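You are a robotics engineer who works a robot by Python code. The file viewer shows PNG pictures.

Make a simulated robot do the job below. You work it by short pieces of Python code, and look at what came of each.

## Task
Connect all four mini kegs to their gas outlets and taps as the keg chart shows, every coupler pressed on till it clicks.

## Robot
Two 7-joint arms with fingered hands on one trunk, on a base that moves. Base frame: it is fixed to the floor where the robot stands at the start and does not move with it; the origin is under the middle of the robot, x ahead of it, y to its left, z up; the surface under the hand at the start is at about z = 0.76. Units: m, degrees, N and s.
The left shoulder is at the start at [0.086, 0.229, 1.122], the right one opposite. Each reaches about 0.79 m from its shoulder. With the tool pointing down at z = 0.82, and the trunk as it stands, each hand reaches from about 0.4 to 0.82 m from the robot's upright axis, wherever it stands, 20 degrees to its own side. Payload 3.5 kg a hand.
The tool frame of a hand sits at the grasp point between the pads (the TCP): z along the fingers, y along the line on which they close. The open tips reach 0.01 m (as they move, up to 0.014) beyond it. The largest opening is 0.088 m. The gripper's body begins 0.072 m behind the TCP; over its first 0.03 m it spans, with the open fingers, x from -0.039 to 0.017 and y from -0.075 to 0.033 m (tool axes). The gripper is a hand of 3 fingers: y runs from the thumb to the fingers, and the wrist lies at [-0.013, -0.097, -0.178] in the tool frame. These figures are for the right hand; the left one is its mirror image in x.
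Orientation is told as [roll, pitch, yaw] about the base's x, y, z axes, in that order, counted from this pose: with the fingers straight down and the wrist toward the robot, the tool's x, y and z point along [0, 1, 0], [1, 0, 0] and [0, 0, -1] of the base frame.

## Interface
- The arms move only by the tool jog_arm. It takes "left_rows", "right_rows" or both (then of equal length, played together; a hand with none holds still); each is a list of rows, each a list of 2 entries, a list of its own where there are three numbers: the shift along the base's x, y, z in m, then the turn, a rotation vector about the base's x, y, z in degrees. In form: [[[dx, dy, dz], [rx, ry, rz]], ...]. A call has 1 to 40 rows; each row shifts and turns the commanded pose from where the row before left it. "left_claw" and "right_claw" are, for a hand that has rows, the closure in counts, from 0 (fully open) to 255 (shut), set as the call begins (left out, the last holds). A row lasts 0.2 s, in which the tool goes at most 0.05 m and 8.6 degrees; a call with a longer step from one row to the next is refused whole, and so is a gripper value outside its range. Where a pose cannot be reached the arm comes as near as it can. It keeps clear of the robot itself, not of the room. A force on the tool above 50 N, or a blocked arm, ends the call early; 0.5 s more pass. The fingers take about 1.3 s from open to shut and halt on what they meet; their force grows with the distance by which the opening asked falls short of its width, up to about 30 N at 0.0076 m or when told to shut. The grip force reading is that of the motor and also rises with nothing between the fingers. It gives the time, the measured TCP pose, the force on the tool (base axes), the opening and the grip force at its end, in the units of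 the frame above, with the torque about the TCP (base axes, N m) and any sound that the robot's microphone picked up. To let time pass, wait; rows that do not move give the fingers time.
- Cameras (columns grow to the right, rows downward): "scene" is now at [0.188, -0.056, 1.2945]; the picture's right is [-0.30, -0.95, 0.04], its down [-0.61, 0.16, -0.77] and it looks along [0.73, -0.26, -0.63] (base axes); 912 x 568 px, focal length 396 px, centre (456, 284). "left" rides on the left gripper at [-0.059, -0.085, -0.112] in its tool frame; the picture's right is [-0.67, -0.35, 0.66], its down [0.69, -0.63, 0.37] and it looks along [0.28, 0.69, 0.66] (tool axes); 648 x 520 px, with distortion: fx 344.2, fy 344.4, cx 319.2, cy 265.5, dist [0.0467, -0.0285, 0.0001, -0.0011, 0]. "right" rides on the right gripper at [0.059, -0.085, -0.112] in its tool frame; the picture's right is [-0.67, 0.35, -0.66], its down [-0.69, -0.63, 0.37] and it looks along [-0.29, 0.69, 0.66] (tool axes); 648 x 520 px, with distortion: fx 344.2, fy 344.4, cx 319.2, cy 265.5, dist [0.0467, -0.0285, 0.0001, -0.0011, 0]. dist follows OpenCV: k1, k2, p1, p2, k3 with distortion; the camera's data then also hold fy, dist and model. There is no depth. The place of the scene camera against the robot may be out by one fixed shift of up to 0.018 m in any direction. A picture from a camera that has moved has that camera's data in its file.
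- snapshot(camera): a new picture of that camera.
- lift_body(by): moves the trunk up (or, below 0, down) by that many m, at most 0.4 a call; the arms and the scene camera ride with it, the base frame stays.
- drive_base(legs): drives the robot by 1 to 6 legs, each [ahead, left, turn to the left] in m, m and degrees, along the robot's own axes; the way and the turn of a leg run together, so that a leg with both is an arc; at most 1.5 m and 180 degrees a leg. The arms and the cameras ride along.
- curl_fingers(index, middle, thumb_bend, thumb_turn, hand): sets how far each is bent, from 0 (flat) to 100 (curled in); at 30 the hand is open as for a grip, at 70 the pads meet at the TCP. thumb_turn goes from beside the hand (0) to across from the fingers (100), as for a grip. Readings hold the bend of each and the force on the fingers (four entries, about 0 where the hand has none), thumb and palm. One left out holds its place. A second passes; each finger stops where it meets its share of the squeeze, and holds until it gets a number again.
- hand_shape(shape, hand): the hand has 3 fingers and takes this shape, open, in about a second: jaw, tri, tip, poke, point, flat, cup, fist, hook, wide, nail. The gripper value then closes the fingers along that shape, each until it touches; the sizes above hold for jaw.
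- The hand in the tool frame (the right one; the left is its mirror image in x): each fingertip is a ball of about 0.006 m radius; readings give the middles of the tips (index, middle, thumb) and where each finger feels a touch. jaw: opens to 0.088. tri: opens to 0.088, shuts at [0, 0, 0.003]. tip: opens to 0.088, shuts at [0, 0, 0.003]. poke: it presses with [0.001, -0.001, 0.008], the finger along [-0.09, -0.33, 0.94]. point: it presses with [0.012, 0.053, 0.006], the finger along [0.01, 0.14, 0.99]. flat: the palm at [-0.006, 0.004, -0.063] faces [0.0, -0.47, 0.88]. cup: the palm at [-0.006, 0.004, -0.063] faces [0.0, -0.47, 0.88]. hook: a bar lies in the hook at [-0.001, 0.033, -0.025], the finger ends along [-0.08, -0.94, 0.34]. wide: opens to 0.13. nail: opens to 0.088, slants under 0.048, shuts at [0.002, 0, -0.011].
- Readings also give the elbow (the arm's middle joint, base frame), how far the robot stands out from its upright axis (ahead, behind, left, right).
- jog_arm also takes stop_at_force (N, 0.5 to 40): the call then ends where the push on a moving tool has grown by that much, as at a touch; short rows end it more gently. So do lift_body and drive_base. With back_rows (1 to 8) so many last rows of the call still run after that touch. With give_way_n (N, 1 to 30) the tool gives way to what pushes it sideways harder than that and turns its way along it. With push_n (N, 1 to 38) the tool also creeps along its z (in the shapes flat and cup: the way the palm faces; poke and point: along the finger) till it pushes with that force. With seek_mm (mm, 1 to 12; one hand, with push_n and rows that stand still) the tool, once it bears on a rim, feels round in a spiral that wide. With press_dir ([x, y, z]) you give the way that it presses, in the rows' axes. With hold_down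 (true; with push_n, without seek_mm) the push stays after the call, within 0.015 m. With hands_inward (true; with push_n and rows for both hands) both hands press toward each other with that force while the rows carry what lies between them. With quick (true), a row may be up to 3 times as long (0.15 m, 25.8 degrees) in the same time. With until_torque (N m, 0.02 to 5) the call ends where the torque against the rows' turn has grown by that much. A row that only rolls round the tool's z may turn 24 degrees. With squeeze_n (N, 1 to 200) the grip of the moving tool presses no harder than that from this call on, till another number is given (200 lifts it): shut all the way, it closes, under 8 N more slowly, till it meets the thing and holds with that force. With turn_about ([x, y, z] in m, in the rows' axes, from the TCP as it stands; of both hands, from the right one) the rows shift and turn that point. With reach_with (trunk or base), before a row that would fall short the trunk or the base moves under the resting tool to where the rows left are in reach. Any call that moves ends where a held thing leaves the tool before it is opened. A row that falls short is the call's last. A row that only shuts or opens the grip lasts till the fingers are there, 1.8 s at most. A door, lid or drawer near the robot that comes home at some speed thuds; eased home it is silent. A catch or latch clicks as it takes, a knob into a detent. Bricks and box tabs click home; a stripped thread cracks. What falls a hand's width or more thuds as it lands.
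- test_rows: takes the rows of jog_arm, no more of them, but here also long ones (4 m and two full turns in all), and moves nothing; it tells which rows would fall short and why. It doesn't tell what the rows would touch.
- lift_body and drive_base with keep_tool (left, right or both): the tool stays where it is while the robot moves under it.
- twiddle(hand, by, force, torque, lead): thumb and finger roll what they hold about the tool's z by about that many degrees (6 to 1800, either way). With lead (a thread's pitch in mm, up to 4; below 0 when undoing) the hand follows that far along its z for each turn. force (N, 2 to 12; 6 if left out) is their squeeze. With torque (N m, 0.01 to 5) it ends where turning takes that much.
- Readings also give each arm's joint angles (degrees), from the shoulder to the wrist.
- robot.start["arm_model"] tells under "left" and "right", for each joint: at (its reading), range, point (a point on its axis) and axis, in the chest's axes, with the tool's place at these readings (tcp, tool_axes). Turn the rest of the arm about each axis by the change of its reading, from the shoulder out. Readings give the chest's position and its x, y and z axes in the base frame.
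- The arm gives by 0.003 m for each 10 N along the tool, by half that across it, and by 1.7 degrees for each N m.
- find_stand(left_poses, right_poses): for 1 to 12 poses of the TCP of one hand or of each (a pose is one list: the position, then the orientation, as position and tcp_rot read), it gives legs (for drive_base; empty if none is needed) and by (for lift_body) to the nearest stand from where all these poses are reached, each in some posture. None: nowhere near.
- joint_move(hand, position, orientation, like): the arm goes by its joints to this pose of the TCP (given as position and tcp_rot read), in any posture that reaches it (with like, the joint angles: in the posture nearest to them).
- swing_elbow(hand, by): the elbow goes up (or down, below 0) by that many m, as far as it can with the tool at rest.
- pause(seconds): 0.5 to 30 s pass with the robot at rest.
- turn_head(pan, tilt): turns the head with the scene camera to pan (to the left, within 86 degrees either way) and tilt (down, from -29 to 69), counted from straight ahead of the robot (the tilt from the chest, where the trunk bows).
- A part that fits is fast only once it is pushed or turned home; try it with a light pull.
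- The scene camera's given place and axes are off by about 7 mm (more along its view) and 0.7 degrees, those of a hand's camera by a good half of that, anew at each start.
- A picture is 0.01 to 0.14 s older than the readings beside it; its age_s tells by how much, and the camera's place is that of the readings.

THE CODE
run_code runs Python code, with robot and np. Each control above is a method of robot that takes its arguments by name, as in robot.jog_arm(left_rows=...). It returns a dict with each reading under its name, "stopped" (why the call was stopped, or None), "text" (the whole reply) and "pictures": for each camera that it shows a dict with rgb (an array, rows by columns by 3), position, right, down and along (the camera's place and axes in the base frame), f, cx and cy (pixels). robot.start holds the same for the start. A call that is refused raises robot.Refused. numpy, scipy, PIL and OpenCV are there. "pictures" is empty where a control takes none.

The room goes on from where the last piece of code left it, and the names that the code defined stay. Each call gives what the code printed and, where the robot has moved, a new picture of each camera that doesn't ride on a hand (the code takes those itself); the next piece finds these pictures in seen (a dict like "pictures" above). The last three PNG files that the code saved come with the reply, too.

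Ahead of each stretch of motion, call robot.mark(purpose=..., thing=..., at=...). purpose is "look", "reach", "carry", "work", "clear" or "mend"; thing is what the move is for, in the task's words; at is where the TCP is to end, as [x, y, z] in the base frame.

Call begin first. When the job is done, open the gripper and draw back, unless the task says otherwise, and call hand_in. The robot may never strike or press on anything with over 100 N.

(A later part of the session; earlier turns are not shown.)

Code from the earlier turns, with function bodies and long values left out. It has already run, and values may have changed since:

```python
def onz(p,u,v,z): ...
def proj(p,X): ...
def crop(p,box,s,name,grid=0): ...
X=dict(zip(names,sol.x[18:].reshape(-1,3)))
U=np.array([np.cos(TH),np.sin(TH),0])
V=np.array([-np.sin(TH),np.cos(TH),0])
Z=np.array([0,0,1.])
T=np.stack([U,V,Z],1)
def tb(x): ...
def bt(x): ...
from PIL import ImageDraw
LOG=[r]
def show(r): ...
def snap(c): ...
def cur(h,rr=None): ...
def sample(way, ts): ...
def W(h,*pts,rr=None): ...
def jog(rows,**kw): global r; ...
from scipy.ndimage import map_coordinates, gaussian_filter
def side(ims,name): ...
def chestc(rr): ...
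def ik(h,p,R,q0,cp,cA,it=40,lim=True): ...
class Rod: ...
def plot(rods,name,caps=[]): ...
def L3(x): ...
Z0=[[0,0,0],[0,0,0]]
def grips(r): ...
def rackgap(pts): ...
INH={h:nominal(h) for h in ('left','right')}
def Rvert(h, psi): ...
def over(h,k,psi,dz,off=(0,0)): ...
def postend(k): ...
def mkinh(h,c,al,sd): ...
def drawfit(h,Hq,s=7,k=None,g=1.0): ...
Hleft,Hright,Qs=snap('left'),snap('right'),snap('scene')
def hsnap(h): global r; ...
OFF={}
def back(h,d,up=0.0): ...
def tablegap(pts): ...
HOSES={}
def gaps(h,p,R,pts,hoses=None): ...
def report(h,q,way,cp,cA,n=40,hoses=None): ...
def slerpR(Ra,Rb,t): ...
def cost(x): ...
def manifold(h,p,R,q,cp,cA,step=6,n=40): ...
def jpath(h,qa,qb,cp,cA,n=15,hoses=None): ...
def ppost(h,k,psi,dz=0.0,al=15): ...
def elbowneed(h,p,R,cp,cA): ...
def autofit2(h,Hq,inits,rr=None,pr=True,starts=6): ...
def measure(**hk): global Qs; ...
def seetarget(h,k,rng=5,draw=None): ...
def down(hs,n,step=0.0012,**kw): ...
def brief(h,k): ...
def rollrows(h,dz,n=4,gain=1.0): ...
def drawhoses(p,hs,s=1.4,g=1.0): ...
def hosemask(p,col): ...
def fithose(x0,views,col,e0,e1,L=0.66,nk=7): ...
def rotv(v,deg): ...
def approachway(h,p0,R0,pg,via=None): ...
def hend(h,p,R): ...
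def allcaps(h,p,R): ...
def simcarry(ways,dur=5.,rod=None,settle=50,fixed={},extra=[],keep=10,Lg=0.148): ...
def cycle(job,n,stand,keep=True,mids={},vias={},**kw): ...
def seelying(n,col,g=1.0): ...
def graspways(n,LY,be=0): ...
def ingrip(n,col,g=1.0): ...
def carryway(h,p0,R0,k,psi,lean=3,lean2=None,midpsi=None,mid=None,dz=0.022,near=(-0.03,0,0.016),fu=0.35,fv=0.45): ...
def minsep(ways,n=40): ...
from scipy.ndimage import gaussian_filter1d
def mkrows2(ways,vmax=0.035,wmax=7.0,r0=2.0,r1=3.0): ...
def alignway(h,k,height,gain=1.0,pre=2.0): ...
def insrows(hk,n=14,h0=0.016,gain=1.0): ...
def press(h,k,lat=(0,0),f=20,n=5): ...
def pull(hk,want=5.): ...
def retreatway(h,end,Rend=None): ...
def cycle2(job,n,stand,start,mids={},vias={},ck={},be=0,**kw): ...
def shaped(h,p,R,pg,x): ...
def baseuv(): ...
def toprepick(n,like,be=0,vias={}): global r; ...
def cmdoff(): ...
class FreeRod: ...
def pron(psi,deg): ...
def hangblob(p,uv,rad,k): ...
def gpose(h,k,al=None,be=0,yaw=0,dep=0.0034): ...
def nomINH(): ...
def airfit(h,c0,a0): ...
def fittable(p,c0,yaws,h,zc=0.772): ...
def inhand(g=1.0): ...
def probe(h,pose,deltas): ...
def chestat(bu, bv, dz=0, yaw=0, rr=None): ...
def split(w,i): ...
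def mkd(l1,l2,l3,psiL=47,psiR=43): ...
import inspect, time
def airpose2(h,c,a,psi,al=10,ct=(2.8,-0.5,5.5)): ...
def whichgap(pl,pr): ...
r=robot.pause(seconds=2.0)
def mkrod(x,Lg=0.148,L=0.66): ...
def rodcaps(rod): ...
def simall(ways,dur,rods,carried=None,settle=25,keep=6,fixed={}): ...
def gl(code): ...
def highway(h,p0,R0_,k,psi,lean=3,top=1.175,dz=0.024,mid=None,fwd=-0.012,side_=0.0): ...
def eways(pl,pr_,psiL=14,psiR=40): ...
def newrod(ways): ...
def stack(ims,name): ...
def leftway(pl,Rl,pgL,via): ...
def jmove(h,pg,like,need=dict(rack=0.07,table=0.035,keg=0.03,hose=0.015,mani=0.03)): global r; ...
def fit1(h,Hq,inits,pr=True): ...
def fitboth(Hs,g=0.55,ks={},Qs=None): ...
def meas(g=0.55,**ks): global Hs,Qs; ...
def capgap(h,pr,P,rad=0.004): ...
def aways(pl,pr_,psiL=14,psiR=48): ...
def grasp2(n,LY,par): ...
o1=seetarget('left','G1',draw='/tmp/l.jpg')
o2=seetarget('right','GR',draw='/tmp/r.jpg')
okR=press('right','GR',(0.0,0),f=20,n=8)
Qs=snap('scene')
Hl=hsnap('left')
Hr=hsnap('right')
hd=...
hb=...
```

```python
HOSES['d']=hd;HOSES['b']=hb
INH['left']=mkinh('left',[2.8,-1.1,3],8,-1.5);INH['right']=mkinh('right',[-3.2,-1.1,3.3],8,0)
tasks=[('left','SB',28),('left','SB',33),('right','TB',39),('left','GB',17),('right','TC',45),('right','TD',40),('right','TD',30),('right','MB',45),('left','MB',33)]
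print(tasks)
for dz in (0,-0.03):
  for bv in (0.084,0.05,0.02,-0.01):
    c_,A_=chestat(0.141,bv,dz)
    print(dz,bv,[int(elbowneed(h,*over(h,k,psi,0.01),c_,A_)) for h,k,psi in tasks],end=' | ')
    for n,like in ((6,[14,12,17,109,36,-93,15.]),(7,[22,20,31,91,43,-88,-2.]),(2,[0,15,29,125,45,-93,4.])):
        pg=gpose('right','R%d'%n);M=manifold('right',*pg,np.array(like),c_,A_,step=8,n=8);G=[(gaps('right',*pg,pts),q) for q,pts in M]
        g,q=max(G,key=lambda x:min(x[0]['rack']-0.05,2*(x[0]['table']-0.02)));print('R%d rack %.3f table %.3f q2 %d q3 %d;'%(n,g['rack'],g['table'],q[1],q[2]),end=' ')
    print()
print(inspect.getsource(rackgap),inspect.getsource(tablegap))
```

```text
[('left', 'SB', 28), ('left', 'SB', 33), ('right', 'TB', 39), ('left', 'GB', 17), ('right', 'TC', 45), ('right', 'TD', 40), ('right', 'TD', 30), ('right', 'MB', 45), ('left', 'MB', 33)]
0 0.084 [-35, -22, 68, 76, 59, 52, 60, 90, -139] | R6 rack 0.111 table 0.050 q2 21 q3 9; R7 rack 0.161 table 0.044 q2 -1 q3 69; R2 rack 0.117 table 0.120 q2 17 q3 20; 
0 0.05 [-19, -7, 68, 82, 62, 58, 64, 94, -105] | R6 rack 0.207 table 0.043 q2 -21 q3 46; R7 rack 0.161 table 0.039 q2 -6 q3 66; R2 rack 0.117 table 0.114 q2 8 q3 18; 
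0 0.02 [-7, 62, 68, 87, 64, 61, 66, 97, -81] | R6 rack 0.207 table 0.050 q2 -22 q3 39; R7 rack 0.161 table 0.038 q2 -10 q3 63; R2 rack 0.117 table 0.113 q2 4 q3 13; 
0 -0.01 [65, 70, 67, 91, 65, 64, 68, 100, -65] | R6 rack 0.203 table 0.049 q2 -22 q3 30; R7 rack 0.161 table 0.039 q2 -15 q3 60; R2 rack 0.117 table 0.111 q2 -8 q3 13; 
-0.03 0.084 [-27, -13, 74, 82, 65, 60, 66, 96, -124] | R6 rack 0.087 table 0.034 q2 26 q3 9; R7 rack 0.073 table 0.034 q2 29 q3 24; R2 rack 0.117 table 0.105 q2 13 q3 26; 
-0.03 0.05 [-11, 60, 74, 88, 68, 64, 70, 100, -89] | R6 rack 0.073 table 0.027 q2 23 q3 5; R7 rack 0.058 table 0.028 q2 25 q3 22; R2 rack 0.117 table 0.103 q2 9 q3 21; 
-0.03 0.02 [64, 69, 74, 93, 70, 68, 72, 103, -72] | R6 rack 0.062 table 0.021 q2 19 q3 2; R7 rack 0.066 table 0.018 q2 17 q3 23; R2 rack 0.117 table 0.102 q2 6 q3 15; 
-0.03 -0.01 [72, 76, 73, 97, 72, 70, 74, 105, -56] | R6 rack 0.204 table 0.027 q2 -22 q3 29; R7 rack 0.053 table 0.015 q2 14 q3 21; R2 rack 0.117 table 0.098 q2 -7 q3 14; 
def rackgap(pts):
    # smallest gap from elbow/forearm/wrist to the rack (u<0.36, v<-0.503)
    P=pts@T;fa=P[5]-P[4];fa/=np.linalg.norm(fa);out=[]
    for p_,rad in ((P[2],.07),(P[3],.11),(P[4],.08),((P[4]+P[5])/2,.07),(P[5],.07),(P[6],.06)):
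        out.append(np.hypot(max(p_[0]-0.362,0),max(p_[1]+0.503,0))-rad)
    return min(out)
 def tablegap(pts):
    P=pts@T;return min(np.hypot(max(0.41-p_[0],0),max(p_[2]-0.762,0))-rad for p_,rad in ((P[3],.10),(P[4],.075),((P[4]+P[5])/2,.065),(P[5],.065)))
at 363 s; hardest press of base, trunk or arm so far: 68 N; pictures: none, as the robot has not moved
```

```python
for rr_ in LOG:
    if 'right_position' not in rr_ or not (55<rr_['t']<112 or 186<rr_['t']<232): continue
    h='right'
    print(rr_['t'],np.round(tb(np.array(rr_[h+'_position'])),3),rr_[h+'_shape'],'open',rr_[h+'_opening'],'f',rr_[h+'_finger_force'],rr_[h+'_finger forces'][:2],rr_[h+'_finger forces'][4],[np.round(np.array(t)*1000,1).tolist() if t else None for t in (rr_.get(h+'_touch') or [])],(rr_['stopped'] or '')[:60])
```

```text
55.1 [ 0.796 -0.25   0.981] jaw open 0.0129 f 30.2 [20.1, 6.4] 28.5 [[5.4, 9.7, 3.0], [-5.2, 9.4, 8.6], [2.1, -10.9, 2.7]] 
56.1 [ 0.795 -0.252  0.982] jaw open 0.0119 f 30.3 [18.4, 5.2] 27.4 [[6.2, 10.4, 2.6], [-5.1, 9.1, 9.5], [0.9, -11.3, 3.0]] stopped in row 2 (right hand): the force on the tool changed
57.5 [ 0.798 -0.251  0.984] jaw open 0.0114 f 30.3 [18.6, 5.0] 27.6 [[4.9, 9.4, 2.6], [-5.3, 9.1, 7.9], [-0.9, -10.7, 3.4]] 
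59.2 [ 0.797 -0.252  0.984] jaw open 0.0413 f 0.1 [0.0, 0.0] 0.1 [] 
66.2 [0.805 0.037 1.062] jaw open 0.0431 f 0.0 [0.1, 0.0] 0.0 [] 
67.8 [0.82  0.075 0.995] jaw open 0.0309 f 0.0 [0.0, 0.0] 0.0 [] 
70.4 [0.819 0.073 0.997] jaw open 0.0 f 14.4 [0.0, 0.1] 0.1 [] 
71.8 [0.818 0.072 1.018] jaw open 0.0 f 14.1 [0.0, 0.0] 0.1 [] 
79.0 [0.716 0.032 1.248] jaw open 0.0 f 13.8 [0.1, 0.0] 0.0 [] 
84.4 [0.716 0.032 1.249] jaw open 0.0 f 14.3 [0.1, 0.1] 0.0 [] 
89.6 [0.716 0.032 1.249] jaw open 0.0 f 13.4 [0.1, 0.0] 0.0 [] 
92.1 [0.714 0.031 1.249] jaw open 0.0 f 13.8 [0.0, 0.1] 0.0 [] stopped in row 10 (left hand): the held thing left the tool;
93.7 [0.714 0.031 1.249] jaw open 0.0 f 13.9 [0.0, 0.0] 0.0 [] 
97.5 [0.714 0.031 1.249] jaw open 0.0 f 14.5 [0.1, 0.0] 0.0 [] 
98.8 [0.714 0.031 1.249] jaw open 0.0 f 13.9 [0.0, 0.0] 0.1 [] 
101.1 [0.714 0.031 1.249] jaw open 0.0 f 13.5 [0.0, 0.0] 0.0 [] 
102.8 [0.714 0.031 1.249] jaw open 0.0458 f 0.0 [0.1, 0.1] 0.1 [] 
107.3 [ 0.691 -0.239  1.169] jaw open 0.0458 f 0.1 [0.0, 0.1] 0.1 [] 
110.0 [ 0.691 -0.239  1.169] jaw open 0.0458 f 0.1 [0.0, 0.0] 0.0 [] 
111.1 [ 0.691 -0.239  1.169] jaw open 0.0458 f 0.0 [0.0, 0.0] 0.0 [] 
188.5 [ 0.798 -0.073  0.993] jaw open 0.0129 f 26.3 [14.1, 4.5] 19.9 [[5.6, 10.7, 3.3], [-5.1, 6.8, 8.9], [4.0, -11.1, 2.8]] stopped in row 10 (right hand): the force on the tool change
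189.5 [ 0.797 -0.077  0.996] jaw open 0.0 f 5.8 [0.0, 0.0] 0.0 [] stopped in row 3 (right hand): the held thing left the tool;
198.7 [ 0.641 -0.067  0.923] jaw open 0.039 f 0.1 [0.0, 0.0] 0.0 [] 
206.6 [ 0.641 -0.067  0.923] jaw open 0.039 f 0.0 [0.1, 0.0] 0.0 [] 
211.7 [ 0.671 -0.011  0.928] jaw open 0.039 f 0.1 [0.0, 0.0] 0.0 [] 
213.8 [ 0.671 -0.011  0.928] jaw open 0.0164 f 22.5 [13.6, 7.4] 20.4 [[5.4, 11.9, 4.1], [-10.1, 11.7, 3.3], [0.2, -9.9, 2.8]] 
220.8 [ 0.655 -0.111  0.894] jaw open 0.0164 f 21.7 [13.1, 8.5] 21.1 [[5.2, 12.0, 3.2], [-9.1, 12.5, 3.3], [-0.4, -9.9, 1.4]] 
221.8 [ 0.654 -0.111  0.894] jaw open 0.0154 f 21.7 [12.7, 7.5] 19.5 [[3.7, 11.8, 3.7], [-8.2, 11.6, 3.4], [0.3, -9.4, 1.3]] 
223.7 [ 0.654 -0.111  0.894] jaw open 0.016 f 21.6 [13.1, 7.7] 20.1 [[5.1, 12.1, 3.1], [-7.1, 11.7, 3.3], [0.3, -9.3, 1.6]] 
225.6 [ 0.654 -0.111  0.894] jaw open 0.016 f 21.9 [13.1, 7.7] 20.1 [[5.4, 11.0, 3.8], [-8.2, 12.4, 3.4], [-0.4, -9.7, 2.0]] 
227.3 [ 0.654 -0.111  0.894] jaw open 0.016 f 22.1 [13.2, 7.7] 20.2 [[4.8, 12.3, 2.5], [-7.6, 12.5, 2.9], [0.0, -10.1, 3.0]]
at 363 s; hardest press of base, trunk or arm so far: 68 N; pictures: none, as the robot has not moved
```

```python
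cp,cA=chestc(r);qL=np.array(r['left_joint angles']);qR=np.array(r['right_joint angles'])
INH['left']=mkinh('left',[2,0,2.5],6,0);INH['right']=mkinh('right',[-3.2,-1.1,3.3],8,0)
def hold(h,c,psi,lean=0):
    R_=rotv(V,lean)@Rvert(h,psi);return bt(c)-R_@INH[h][0],R_
for s_ in (0.055,0.065):
  for psiL,psiR in ((70,55),(70,65),(80,55),(80,65)):
    print(s_,psiL,psiR,whichgap(hold('left',[0.72,-0.06,1.03+s_],psiL),hold('right',[0.72,-0.06,1.03],psiR)),end=' ')
    for h,pr,q in (('left',hold('left',[0.72,-0.06,1.03+s_],psiL),[46,13,-40,113,28,-90,148.]),('right',hold('right',[0.72,-0.06,1.03],psiR),[33,18,-11,118,14,-70,127.])):
        q,e,pts=ik(h,*pr,np.array(q),cp,cA);print(np.round(q),'%.3f'%tablegap(pts),end=' ')
    print()
```

```text
0.055 70 55 [(0.023, 5, 5), (0.027, 1, 0), (0.029, 4, 5)] [ 56.  13. -40. 103.  11. -60. 146.] 0.102 [ 25.  26. -12. 123.  24. -56. 121.] 0.044 
0.055 70 65 [(0.026, 1, 0), (0.026, 5, 5), (0.03, 4, 5)] [ 56.  13. -40. 103.  11. -60. 146.] 0.102 [ 27.  36. -13. 119.  39. -46. 112.] 0.065 
0.055 80 55 [(0.026, 1, 0), (0.026, 5, 5), (0.03, 4, 5)] [ 58.  18. -40. 101.  23. -47. 135.] 0.118 [ 25.  26. -12. 123.  24. -56. 121.] 0.044 
0.055 80 65 [(0.025, 1, 0), (0.029, 5, 5), (0.031, 4, 5)] [ 58.  18. -40. 101.  23. -47. 135.] 0.118 [ 27.  36. -13. 119.  39. -46. 112.] 0.065 
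0.065 70 55 [(0.033, 5, 5), (0.037, 1, 0), (0.038, 4, 5)] [ 57.  13. -39. 104.  13. -61. 146.] 0.106 [ 25.  26. -12. 123.  24. -56. 121.] 0.044 
0.065 70 65 [(0.035, 5, 5), (0.036, 1, 0), (0.039, 4, 5)] [ 57.  13. -39. 104.  13. -61. 146.] 0.106 [ 27.  36. -13. 119.  39. -46. 112.] 0.065 
0.065 80 55 [(0.035, 5, 5), (0.036, 1, 0), (0.039, 4, 5)] [ 59.  18. -39. 101.  24. -48. 135.] 0.122 [ 25.  26. -12. 123.  24. -56. 121.] 0.044 
0.065 80 65 [(0.035, 1, 0), (0.038, 5, 5), (0.04, 4, 5)] [ 59.  18. -39. 101.  24. -48. 135.] 0.122 [ 27.  36. -13. 119.  39. -46. 112.] 0.065
at 363 s; hardest press of base, trunk or arm so far: 68 N; pictures: none, as the robot has not moved
```

```python
def rodcaps(rod): return [(rod.x[i],rod.x[i+1],0.008) for i in range(0,rod.N)]
def newrod(ways,L=0.66):
    e={h:hend(h,ways[h][0][1],ways[h][0][2]) for h in ways};rod=Rod(e['left'][0],e['right'][0],Lg=0.148,L=L);rod.x[:,2]+=0.02*np.sin(np.linspace(0,np.pi,31));return rod
X['H6']=bt([0.637,0.343,0.768])
pkL=gpose('left','H6',al=10,dep=0.0025);pkR=gpose('right','R6')
def fways(pl,pr_,psiR=39,HO=[0.72,-0.04,1.085]):
    pe,Re=hold('left',HO,70);s=tb(pl[0]);Rm=rotv(V,4)@Rvert('left',62)
    wl=[(0,*pl),(0.1,bt([s[0]+0.005,s[1]-0.012,s[2]+0.06]),slerpR(pl[1],Rm,0.05)),(0.33,bt([0.665,0.27,0.99]),slerpR(pl[1],Rm,0.55)),(0.55,bt([0.70,0.12,1.085]),Rm),(0.8,bt([HO[0]-0.003,HO[1]+0.03,HO[2]+0.005]),rotv(V,5)@Re),(1,pe,rotv(V,3)@Re)]
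    pe,Re=over('right','TB',psiR,0.025);s=tb(pr_[0]);e=tb(pe);Rm=rotv(V,4)@Rvert('right',psiR+4)
    wr=[(0,*pr_),(0.1,bt([s[0]+0.005,s[1]+0.008,s[2]+0.06]),slerpR(pr_[1],Rm,0.05)),(0.33,bt([0.68,-0.295,0.99]),slerpR(pr_[1],Rm,0.55)),(0.55,bt([0.775,-0.295,1.115]),Rm),(0.72,bt([0.875,-0.28,1.105]),rotv(V,5)@Rvert('right',psiR+2)),(0.86,bt([0.922,-0.225,1.07]),rotv(V,3)@Re),(1,pe,Re)]
    return {'left':wl,'right':wr}
ways=fways(pkL,pkR)
qL6=ik('left',*pkL,np.array([25,45,-30,110,40,-87,65.]),cp,cA)[0];qR6=ik('right',*pkR,np.array([12,19,11,109,39,-91,22.]),cp,cA)[0];print(np.round(qL6),np.round(qR6))
report('left',qL6,ways['left'],cp,cA);report('right',qR6,ways['right'],cp,cA);minsep(ways)
rods={k:mkrod(HOSES[k]) for k in 'bde'};rods['f']=newrod(ways,0.61)
tr,caps=simall(ways,6,rods,carried='f',keep=6)
stack([plot([t['f'] for t in tr],'/tmp/t.jpg'),plot([rods[k].x for k in rods],'/tmp/t.jpg',caps)],'a.png')
```

```text
[ 22.  44. -30. 112.  39. -89.  68.] [ 12.  20.  11. 109.  39. -91.  22.]
left end q [ 45.  -3. -23. 106.  19. -63. 118.] err 0.000 limit margin [ 88.  20. 117.  15.  96.  66.  54.] {'table': '0.033@0.56', 'handtable': '-0.004@0.00', 'rack': '1.000@0.00', 'keg': '0.062@0.26', 'mani': '0.171@1.00', 'hose': '0.073@1.00'}
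right end q [ 62.   1.  34.  70.  21. -42.  67.] err 0.000 limit margin [ 78.  24. 103.  25.  92.  48.  90.] {'table': '0.033@0.31', 'handtable': '0.001@0.00', 'rack': '0.121@0.00', 'keg': '0.055@0.31', 'mani': '0.033@1.00', 'hose': '-0.029@1.00'}
hand-hand gap 0.113 TCP span start 0.646 max 0.646
at 363 s; hardest press of base, trunk or arm so far: 68 N; pictures: a.png
```

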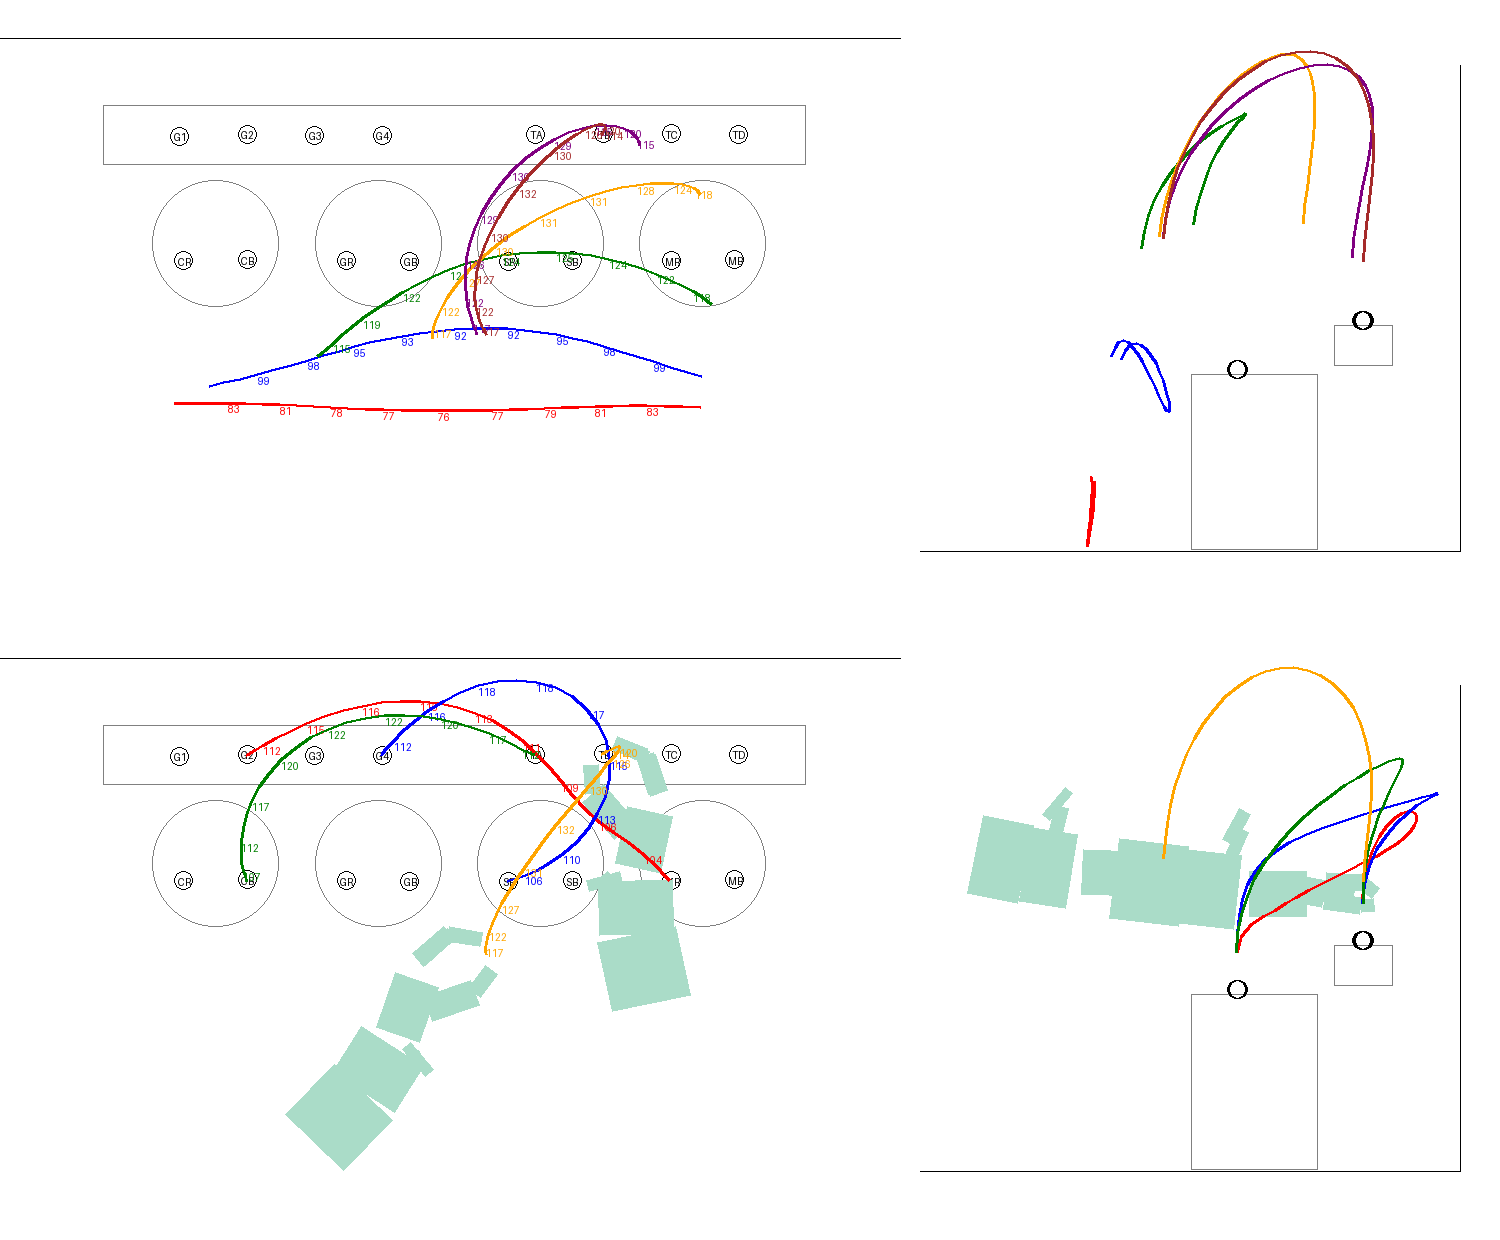

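```python
pl,Rl=cur('left');pr_,Rr_=cur('right')
preL=(pkL[0]+T@np.array([-0.008,0,0.08]),pkL[1]);preR=(pkR[0]+T@np.array([-0.01,0,0.09]),pkR[1])
def wleft(pl,Rl):
    return [(0,pl,Rl),(0.05,*back('left',0.01,0.012)),(0.18,back('left',0.032,0.075)[0],Rl),(0.42,bt([0.79,0.335,1.125]),slerpR(Rl,preL[1],0.08)),(0.72,bt([0.675,0.35,1.02]),slerpR(Rl,preL[1],0.55)),(1,*preL)]
wl=wleft(pl,Rl)
q_=report('left',qL,wl,cp,cA);q_=report('left',q_,[(0,*preL),(1,*pkL)],cp,cA,n=6);report('left',q_,ways['left'],cp,cA)
P_,Rs_=sample(wl,np.linspace(0,0.5,11));print([capgap('left',(a,b),HOSES['e'],0.003)[0] for a,b in zip(P_,Rs_.as_matrix())])
for end,fr in (([0.69,-0.06,1.05],0.15),([0.68,-0.12,1.04],0.25),([0.68,-0.16,1.03],0.3)):
    wr=[(0,pr_,Rr_),(0.1,*back('right',0.01,0.012)),(0.35,back('right',0.05,0.036)[0],Rr_),(1,bt(end),slerpR(Rr_,preR[1],fr))]
    q_=report('right',qR,wr,cp,cA)
    q1,e,pts=ik('right',*preR,np.array([14,19,15,120,50,-110,28.]),cp,cA);g,o=jpath('right',q_,q1,cp,cA,n=25);print('    ',np.round(q1),round(e,4),{k:round(float(v),3) for k,v in g.items()})
q_=report('right',q1,[(0,*preR),(1,*pkR)],cp,cA,n=6);report('right',q_,ways['right'],cp,cA)
```

```text
left end q [  22.   40.  -17.  122.   52. -109.   68.] err 0.000 limit margin [ 88.  40. 130.  12. 107.  49.  19.] {'table': '0.066@0.62', 'handtable': '0.076@1.00', 'rack': '1.000@0.00', 'keg': '0.050@0.00', 'mani': '0.013@0.00', 'hose': '-0.025@0.08'}
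left end q [ 19.  38. -24. 111.  38. -90.  62.] err 0.000 limit margin [ 85.  61. 123.  22. 112.  55. 104.] {'table': '0.077@1.00', 'handtable': '-0.004@1.00', 'rack': '1.000@0.00', 'keg': '0.082@1.00', 'mani': '0.228@1.00', 'hose': '0.160@0.00'}
left end q [ 42.  -9. -18. 106.  19. -63. 109.] err 0.000 limit margin [ 85.  14. 123.  15.  95.  63.  62.] {'table': '0.030@0.56', 'handtable': '-0.004@0.00', 'rack': '1.000@0.00', 'keg': '0.062@0.26', 'mani': '0.171@1.00', 'hose': '0.073@1.00'}
[(0.005, 8), (0.013, 8), (0.027, 7), (0.04, 7), (0.053, 7), (0.059, 5), (0.064, 5), (0.077, 5), (0.094, 5), (0.108, 4), (0.12, 4)]
right end q [ 33.  25. -12. 133.  37. -96. 121.] err 0.000 limit margin [ 99.  28. 115.  11. 127.  68.  30.] {'table': '0.039@0.74', 'handtable': '0.203@0.00', 'rack': '0.122@1.00', 'keg': '0.007@0.00', 'mani': '0.088@0.00', 'hose': '0.063@0.77'}
     [  18.   20.   17.  121.   53. -117.   32.] 0.0 {'table': 0.039, 'handtable': 0.091, 'rack': 0.119, 'keg': 0.049, 'mani': 0.187, 'hose': 0.063}
right end q [ 30.  37.  -5. 134.  52. -95. 114.] err 0.000 limit margin [ 96.  28. 115.  10. 112.  69.  30.] {'table': '0.042@0.59', 'handtable': '0.203@0.00', 'rack': '0.061@1.00', 'keg': '0.007@0.00', 'mani': '0.088@0.00', 'hose': '0.056@0.72'}
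     [  18.   20.   17.  121.   53. -117.   32.] 0.0 {'table': 0.051, 'handtable': 0.091, 'rack': 0.061, 'keg': 0.053, 'mani': 0.196, 'hose': 0.08}
right end q [ 26.  44.  -0. 131.  58. -89. 107.] err 0.000 limit margin [ 92.  28. 115.  13. 106.  72.  30.] {'table': '0.042@0.54', 'handtable': '0.203@0.00', 'rack': '0.024@1.00', 'keg': '0.007@0.00', 'mani': '0.088@0.00', 'hose': '0.050@0.77'}
     [  18.   20.   17.  121.   53. -117.   32.] 0.0 {'table': 0.054, 'handtable': 0.091, 'rack': 0.024, 'keg': 0.051, 'mani': 0.197, 'hose': 0.087}
right end q [ 12.  20.  11. 109.  39. -91.  22.] err 0.000 limit margin [ 78.  43. 130.  23. 111.  47. 140.] {'table': '0.047@1.00', 'handtable': '0.001@1.00', 'rack': '0.119@0.20', 'keg': '0.073@1.00', 'mani': '0.232@1.00', 'hose': '0.165@0.00'}
right end q [ 62.   1.  34.  70.  21. -42.  67.] err 0.000 limit margin [ 78.  24. 103.  25.  92.  48.  90.] {'table': '0.033@0.31', 'handtable': '0.001@0.00', 'rack': '0.121@0.00', 'keg': '0.055@0.31', 'mani': '0.033@1.00', 'hose': '-0.029@1.00'}
at 363 s; hardest press of base, trunk or arm so far: 68 N; pictures: none, as the robot has not moved
```

```python
preR=(pkR[0]+T@np.array([-0.006,0,0.075]),pkR[1])
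robot.mark(purpose='clear',thing='red couplers on GAS 1 and the Ginger keg',at=L3(cur('left')[0]))
jog({'left_rows':[[[0,0,-0.0018],[0,0,0]]]*2+[Z0]},left_claw=162);grips(r)
pl,Rl=cur('left');pr_,Rr_=cur('right');wl=wleft(pl,Rl)
eR_=(bt([0.695,-0.02,1.045]),slerpR(Rr_,preR[1],0.12))
wr=[(0,pr_,Rr_),(0.08,*back('right',0.01,0.012)),(0.25,back('right',0.05,0.036)[0],Rr_),(0.7,*eR_),(1,*eR_)]
minsep({'left':wl,'right':wr})
robot.mark(purpose='reach',thing='next white line',at=L3(preL[0]))
jog(mkrows2({'left':wl,'right':wr},vmax=0.035,r0=3,r1=3),right_claw=165);show(r)
robot.mark(purpose='reach',thing='right coupler of the next white line',at=L3(preR[0]))
jmove('right',preR,[16,19,16,119,50,-112,29])
LY=seelying(6,'black',g=0.6)
```

```text
left open 0.0315 ff [0.0, 0.1, 0.0, 0.1, 0.0, 0.1] tips [[-0.0034, 0.0205, 0.0031], [0.0082, 0.022, 0.0036], [0.0023, -0.0237, 0.0021]] touch None
right open 0.0336 ff [0.1, 0.1, 0.0, 0.0, 0.0, 0.0] tips [[0.005, 0.024, 0.0041], [-0.0107, 0.0241, 0.0045], [0.0005, -0.024, 0.0028]] touch None
hand-hand gap 0.059 TCP span start 0.242 max 0.415
t 369.8 stopped None
left uvz [0.6294 0.3397 0.8488] rot [10.3, 0.0, -17.7] F [ 0.  -0.7 -0.3] open 0.0329 grip 0.1 elbow [0.301 0.5   0.928] q [22.1, 40.2, -17.4, 121.8, 51.8, -108.8, 67.7]
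right uvz [ 0.6946 -0.0178  1.0457] rot [63.4, -5.1, -55.1] F [-0.1  0.2 -0.1] open 0.0303 grip 0.1 elbow [ 0.374 -0.248  0.921] q [36.7, 24.1, -21.9, 129.4, 28.4, -93.7, 129.9]
   left joints allow a turn about the tool's z of: [300.0, -100.0]
   right joints allow a turn about the tool's z of: [50.0, -330.0]
   trunk travel left (down, up): [-0.229, 0.226]
   robot x, y, heading: [0.1597, 0.0372, -17.5]
   stands out: [0.583, 0.257, 0.481, 0.413]
   chest position: [0.1842, 0.0107, 1.1549]
   hardest press of base, trunk or arm so far: 68 N
   stops so far: 3
right [  17.   19.   16.  118.   49. -112.   29.] 0.0001 {'table': 0.039, 'handtable': 0.076, 'rack': 0.121, 'keg': 0.029, 'mani': 0.177, 'hose': 0.055}
Traceback (most recent call last):
  File "code244", line 12, in <module>
    jmove('right',preR,[16,19,16,119,50,-112,29])
    ~~~~~^^^^^^^^^^^^^^^^^^^^^^^^^^^^^^^^^^^^^^^^
  File "code213", line 13, in jmove
    print(h,np.round(q1),round(e,4),{k:round(float(v),3) for k,v in g.items()});assert e<1e-3 and all(g[k]>v for k,v in need.items())
                                                                                       ^^^^^^^^^^^^^^^^^^^^^^^^^^^^^^^^^^^^^^^^^^^^^^
AssertionError
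at 370 s; hardest press of base, trunk or arm so far: 68 N; pictures: scene
```

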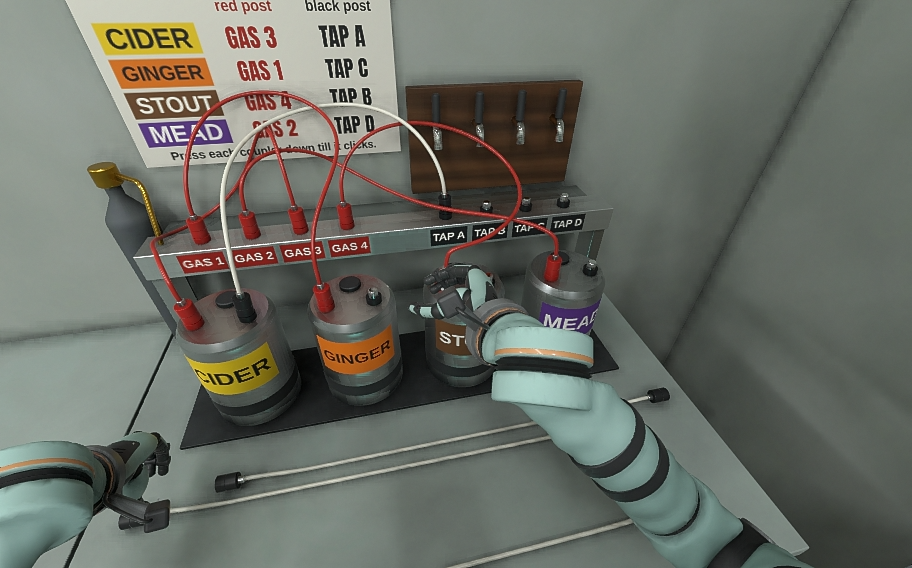

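```python
preR=(pkR[0]+T@np.array([-0.014,0,0.075]),pkR[1])
jmove('right',preR,[15,19,16,120,50,-113,29])
LY=seelying(6,'black',g=0.6)
```

```text
right [  16.   19.   17.  120.   50. -112.   29.] 0.0001 {'table': 0.039, 'handtable': 0.076, 'rack': 0.122, 'keg': 0.031, 'mani': 0.179, 'hose': 0.056}
  -> None [15.6, 20.4, 15.8, 119.7, 50.6, -112.0, 30.6]
left settled - reading mm [-0.6 -0.7  1.1] deg 0.19
L6 du,dv mm, yaw, R, L [ 2.00e-02 -3.70e-01  1.20e-01  1.15e+01  2.80e+01] n 54 med 0.47
right settled - reading mm [-0.6  1.3  0.3] deg 0.19
R6 du,dv mm, yaw, R, L [-2.25  1.92 -0.86 11.5  28.  ] n 66 med 0.72
at 372 s; hardest press of base, trunk or arm so far: 68 N; pictures: scene, a.png, b.png
```

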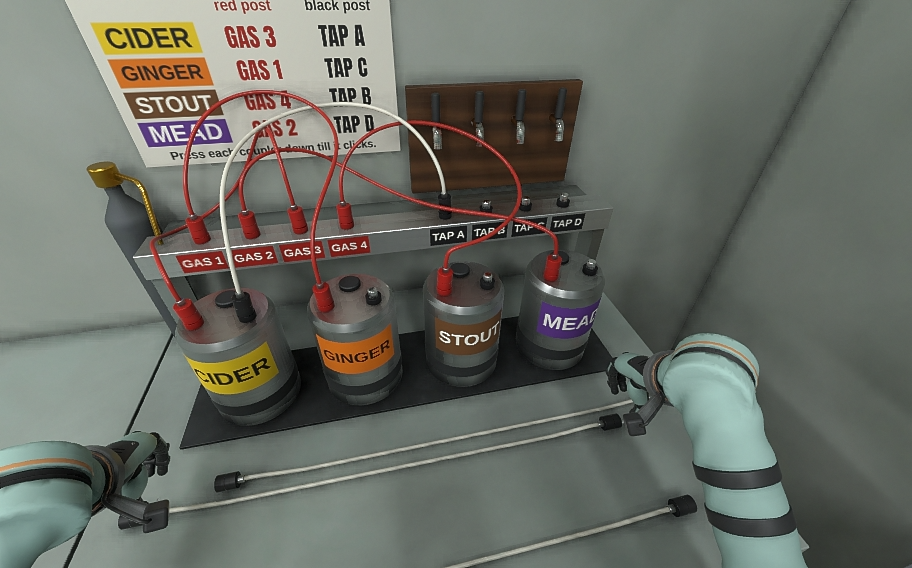

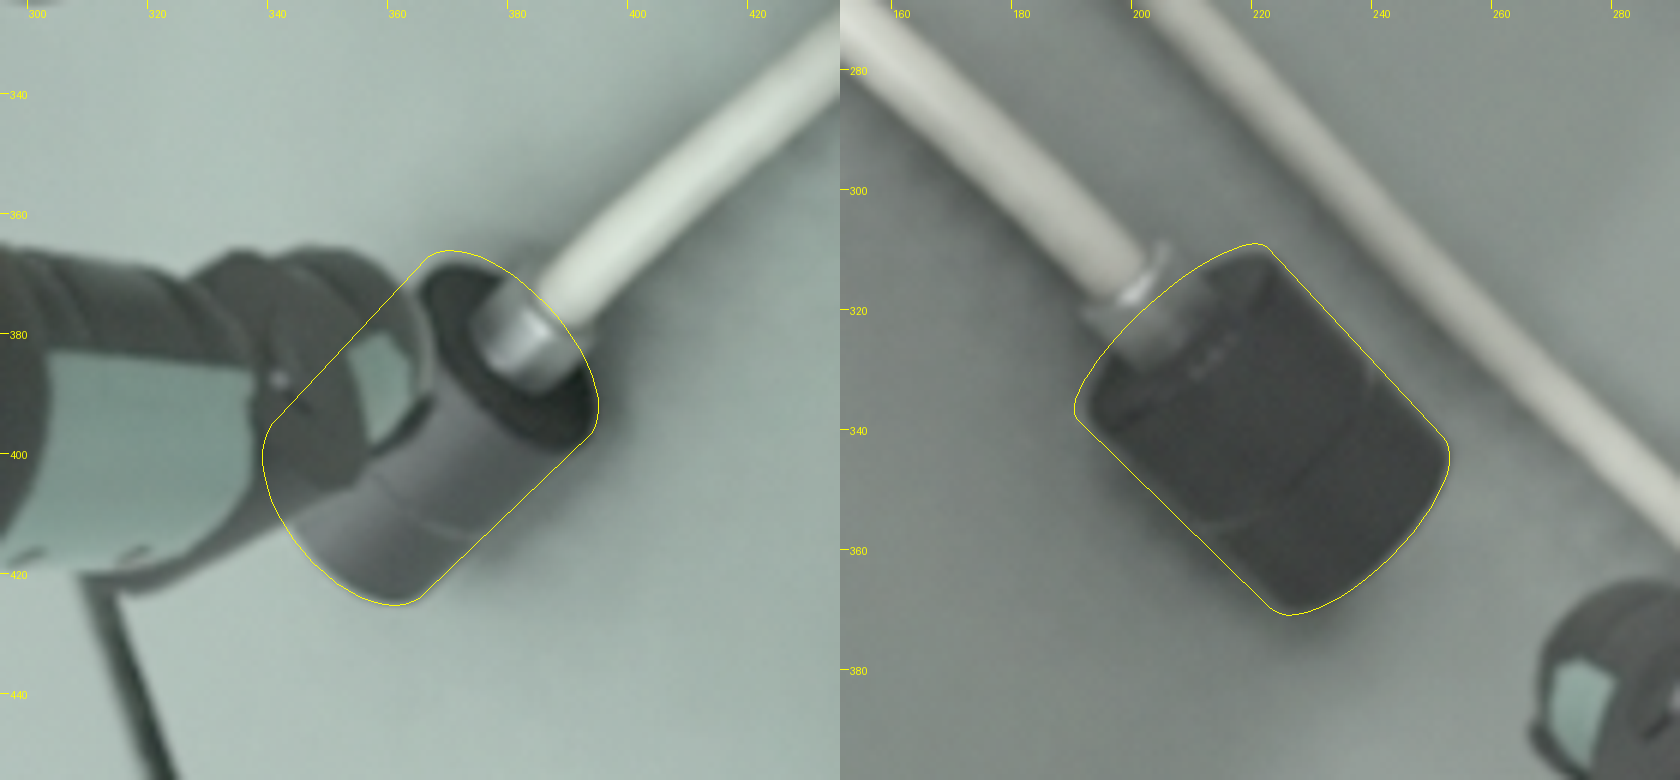

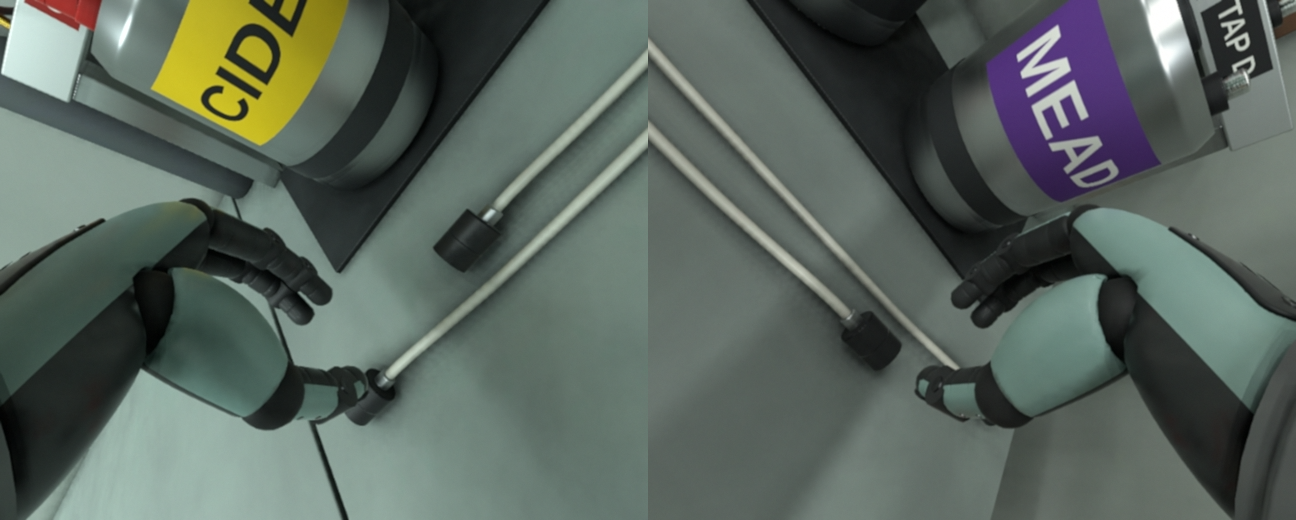

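```python
def hoseprofile(p,cA_,cB_,ss,z0=0.767):
    d=(cB_-cA_)*[1,1,0];d/=np.linalg.norm(d);n=np.cross(Z,d);g=gaussian_filter(p['rgb'].astype(float).mean(2),0.6);out=[]
    for s in ss:
        zs=np.arange(0.748,0.792,0.0002);P=cA_*[1,1,0]+d*s+np.outer(zs,Z);uv=proj(p,P);I=map_coordinates(g,[uv[:,1],uv[:,0]],order=1);G=np.gradient(I)
        i0=np.argmax(gaussian_filter1d(I,8));a=np.argmax(G[max(i0-40,0):i0])+max(i0-40,0);b=np.argmin(G[i0:i0+40])+i0
        out.append((s,(zs[a]+zs[b])/2,zs[b]-zs[a]))
    return np.array(out)
cL=LY['left'][0][0];cR=LY['right'][0][0];print(np.round(tb(cL),4),np.round(tb(cR),4))
print(np.round(hoseprofile(Hleft,cL,cR,[0.026,0.032,0.04,0.05,0.06,0.07,0.08,0.10,0.12,0.14]),4))
print(np.round(hoseprofile(Hright,cR,cL,[0.026,0.032,0.04,0.05,0.06,0.07,0.08,0.10,0.12,0.14]),4))
for px_ in ((232,299),(260,328),(288,355)): print(np.round(tb(onz(Hright,*px_,0.7645)),4))
```

```text
[0.6374 0.3925 0.772 ] [ 0.6311 -0.3069  0.772 ]
[[0.026  0.7706 0.0124]
 [0.032  0.7706 0.0128]
 [0.04   0.7701 0.0126]
 [0.05   0.7691 0.0122]
 [0.06   0.7677 0.0126]
 [0.07   0.7665 0.0118]
 [0.08   0.7651 0.0126]
 [0.1    0.7636 0.0128]
 [0.12   0.7625 0.0118]
 [0.14   0.7625 0.0118]]
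[[0.026  0.7721 0.0122]
 [0.032  0.7722 0.012 ]
 [0.04   0.7715 0.0118]
 [0.05   0.7704 0.012 ]
 [0.06   0.7689 0.0118]
 [0.07   0.7678 0.012 ]
 [0.08   0.7666 0.0116]
 [0.1    0.7644 0.0116]
 [0.12   0.7635 0.0118]
 [0.14   0.7634 0.0116]]
[ 0.6597 -0.2988  0.7645]
[ 0.6604 -0.328   0.7645]
[ 0.6625 -0.3598  0.7645]
at 372 s; hardest press of base, trunk or arm so far: 68 N; pictures: none, as the robot has not moved
```

```python
cp,cA=chestc(r)
dl=(cR-cL)*[1,1,0];dl/=np.linalg.norm(dl);X['H6']=(cL+0.049*dl)*[1,1,0]+0.7706*Z
ways=grasp2(6,LY,{'right':dict(al=10,dep=0.0037)})
pgL=gpose('left','H6',al=13,dep=0.0024,yaw=-0.5);pgL=(pgL[0]+0.0007*U,pgL[1]);ways['left']=W('left',(0.55,pgL[0]+0.033*Z,pgL[1]),(1,*pgL))
qq={h:report(h,np.array(r[h+'_joint angles']),ways[h],cp,cA,n=8) for h in ways}
robot.mark(purpose='reach',thing='white line: hose at its left end, coupler at its right',at=L3(ways['right'][-1][1]))
jog(mkrows2(ways,vmax=0.022,r1=4),left_claw=185,right_claw=168);show(r);grips(r)
Hl=hsnap('left');Hr=hsnap('right');cmdoff()
p_,R_=cur('left');print('hose in left tool by pose',np.round(R_.T@(X['H6']-p_)*1000,1))
p_,R_=cur('right');INH['right']=(R_.T@(X['R6']-p_),R_.T@V);print('coupler in right tool by pose',np.round(INH['right'][0]*1000,1))
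r_=dict(r);r_['right_touch']=[];autofit2('right',Hr,[INH['right'],mkinh('right',[-3,-1,3.5],10,0)],rr=r_,starts=2)
def hosepts(p,pts,box,s,g=0.6):
    im=crop((255*(p['rgb']/255.)**g).astype(np.uint8),box,s,'/tmp/t.jpg',10);d=ImageDraw.Draw(im)
    for x,y in (proj(p,pts)-box[:2]+.5)*s: d.ellipse([x-2,y-2,x+2,y+2],fill='yellow')
    return im
prof=np.array([(cL+s_*dl)*[1,1,0]+z_*Z for s_,z_ in ((.026,.7706),(.032,.7706),(.04,.7701),(.05,.7691),(.06,.7677),(.07,.7665),(.08,.7651))])
side([hosepts(Hl,prof,(250,265,400,415),7),drawfit('right',Hr,g=0.6)],'a.png')
```

```text
right end q [ 12.  20.  10. 109.  38. -91.  24.] err 0.000 limit margin [ 78.  43. 131.  24. 113.  52. 141.] {'table': '0.050@1.00', 'handtable': '0.001@1.00', 'rack': '0.117@0.00', 'keg': '0.074@0.86', 'mani': '0.233@0.86', 'hose': '0.175@0.14'}
left end q [ 20.  39. -26. 111.  36. -93.  63.] err 0.000 limit margin [ 86.  62. 121.  22. 112.  55. 104.] {'table': '0.079@1.00', 'handtable': '-0.002@1.00', 'rack': '1.000@0.00', 'keg': '0.081@0.57', 'mani': '0.227@0.57', 'hose': '0.160@0.00'}
t 374.3 stopped None
left uvz [0.6373 0.3424 0.7717] rot [13.1, 0.1, -17.9] F [-0.5  0.2  0.2] open 0.0245 grip 0.0 elbow [0.292 0.493 0.917] q [20.4, 39.0, -25.6, 110.9, 37.0, -92.8, 63.1]
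right uvz [ 0.6317 -0.3057  0.7744] rot [-10.0, 0.1, -18.5] F [ 0.2 -0.6  0.4] open 0.0303 grip 0.1 elbow [ 0.248 -0.263  0.869] q [11.7, 19.8, 10.7, 109.0, 38.4, -91.5, 23.3]
   left joints allow a turn about the tool's z of: [280.0, -110.0]
   right joints allow a turn about the tool's z of: [90.0, -260.0]
   trunk travel left (down, up): [-0.229, 0.226]
   robot x, y, heading: [0.1597, 0.0372, -17.5]
   stands out: [0.546, 0.257, 0.475, 0.422]
   chest position: [0.1837, 0.0104, 1.1544]
   hardest press of base, trunk or arm so far: 68 N
   stops so far: 3
left open 0.0245 ff [0.0, 0.0, 0.0, 0.1, 0.0, 0.1] tips [[-0.0054, 0.0179, 0.0038], [0.0095, 0.0181, 0.0031], [-0.0001, -0.019, 0.0015]] touch None
right open 0.0303 ff [0.0, 0.1, 0.0, 0.0, 0.0, 0.1] tips [[0.0046, 0.0214, 0.0029], [-0.0095, 0.0204, 0.0031], [0.0001, -0.0224, 0.0028]] touch None
left settled - reading mm [-0.5  0.   1.2] deg 0.19
right settled - reading mm [-1.   0.3  1.9] deg 0.17
left aim - actual mm [-0.3 -1.2 -1.1]
right aim - actual mm [ 1.5 -0.5 -1.3]
hose in left tool by pose [0.5 0.2 2.5]
coupler in right tool by pose [-0.7  0.5  4.5]
  score 129.0 [-2.7 -0.2  4. ] alpha 1.8 side 6.0 tilt [ 6.7 56.3] scale 1.000
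  score 134.8 [-3.  -0.4  3.7] alpha 9.7 side -0.5 tilt [ 0.2 57.3] scale 1.000
at 374 s; hardest press of base, trunk or arm so far: 68 N; pictures: scene, a.png
```

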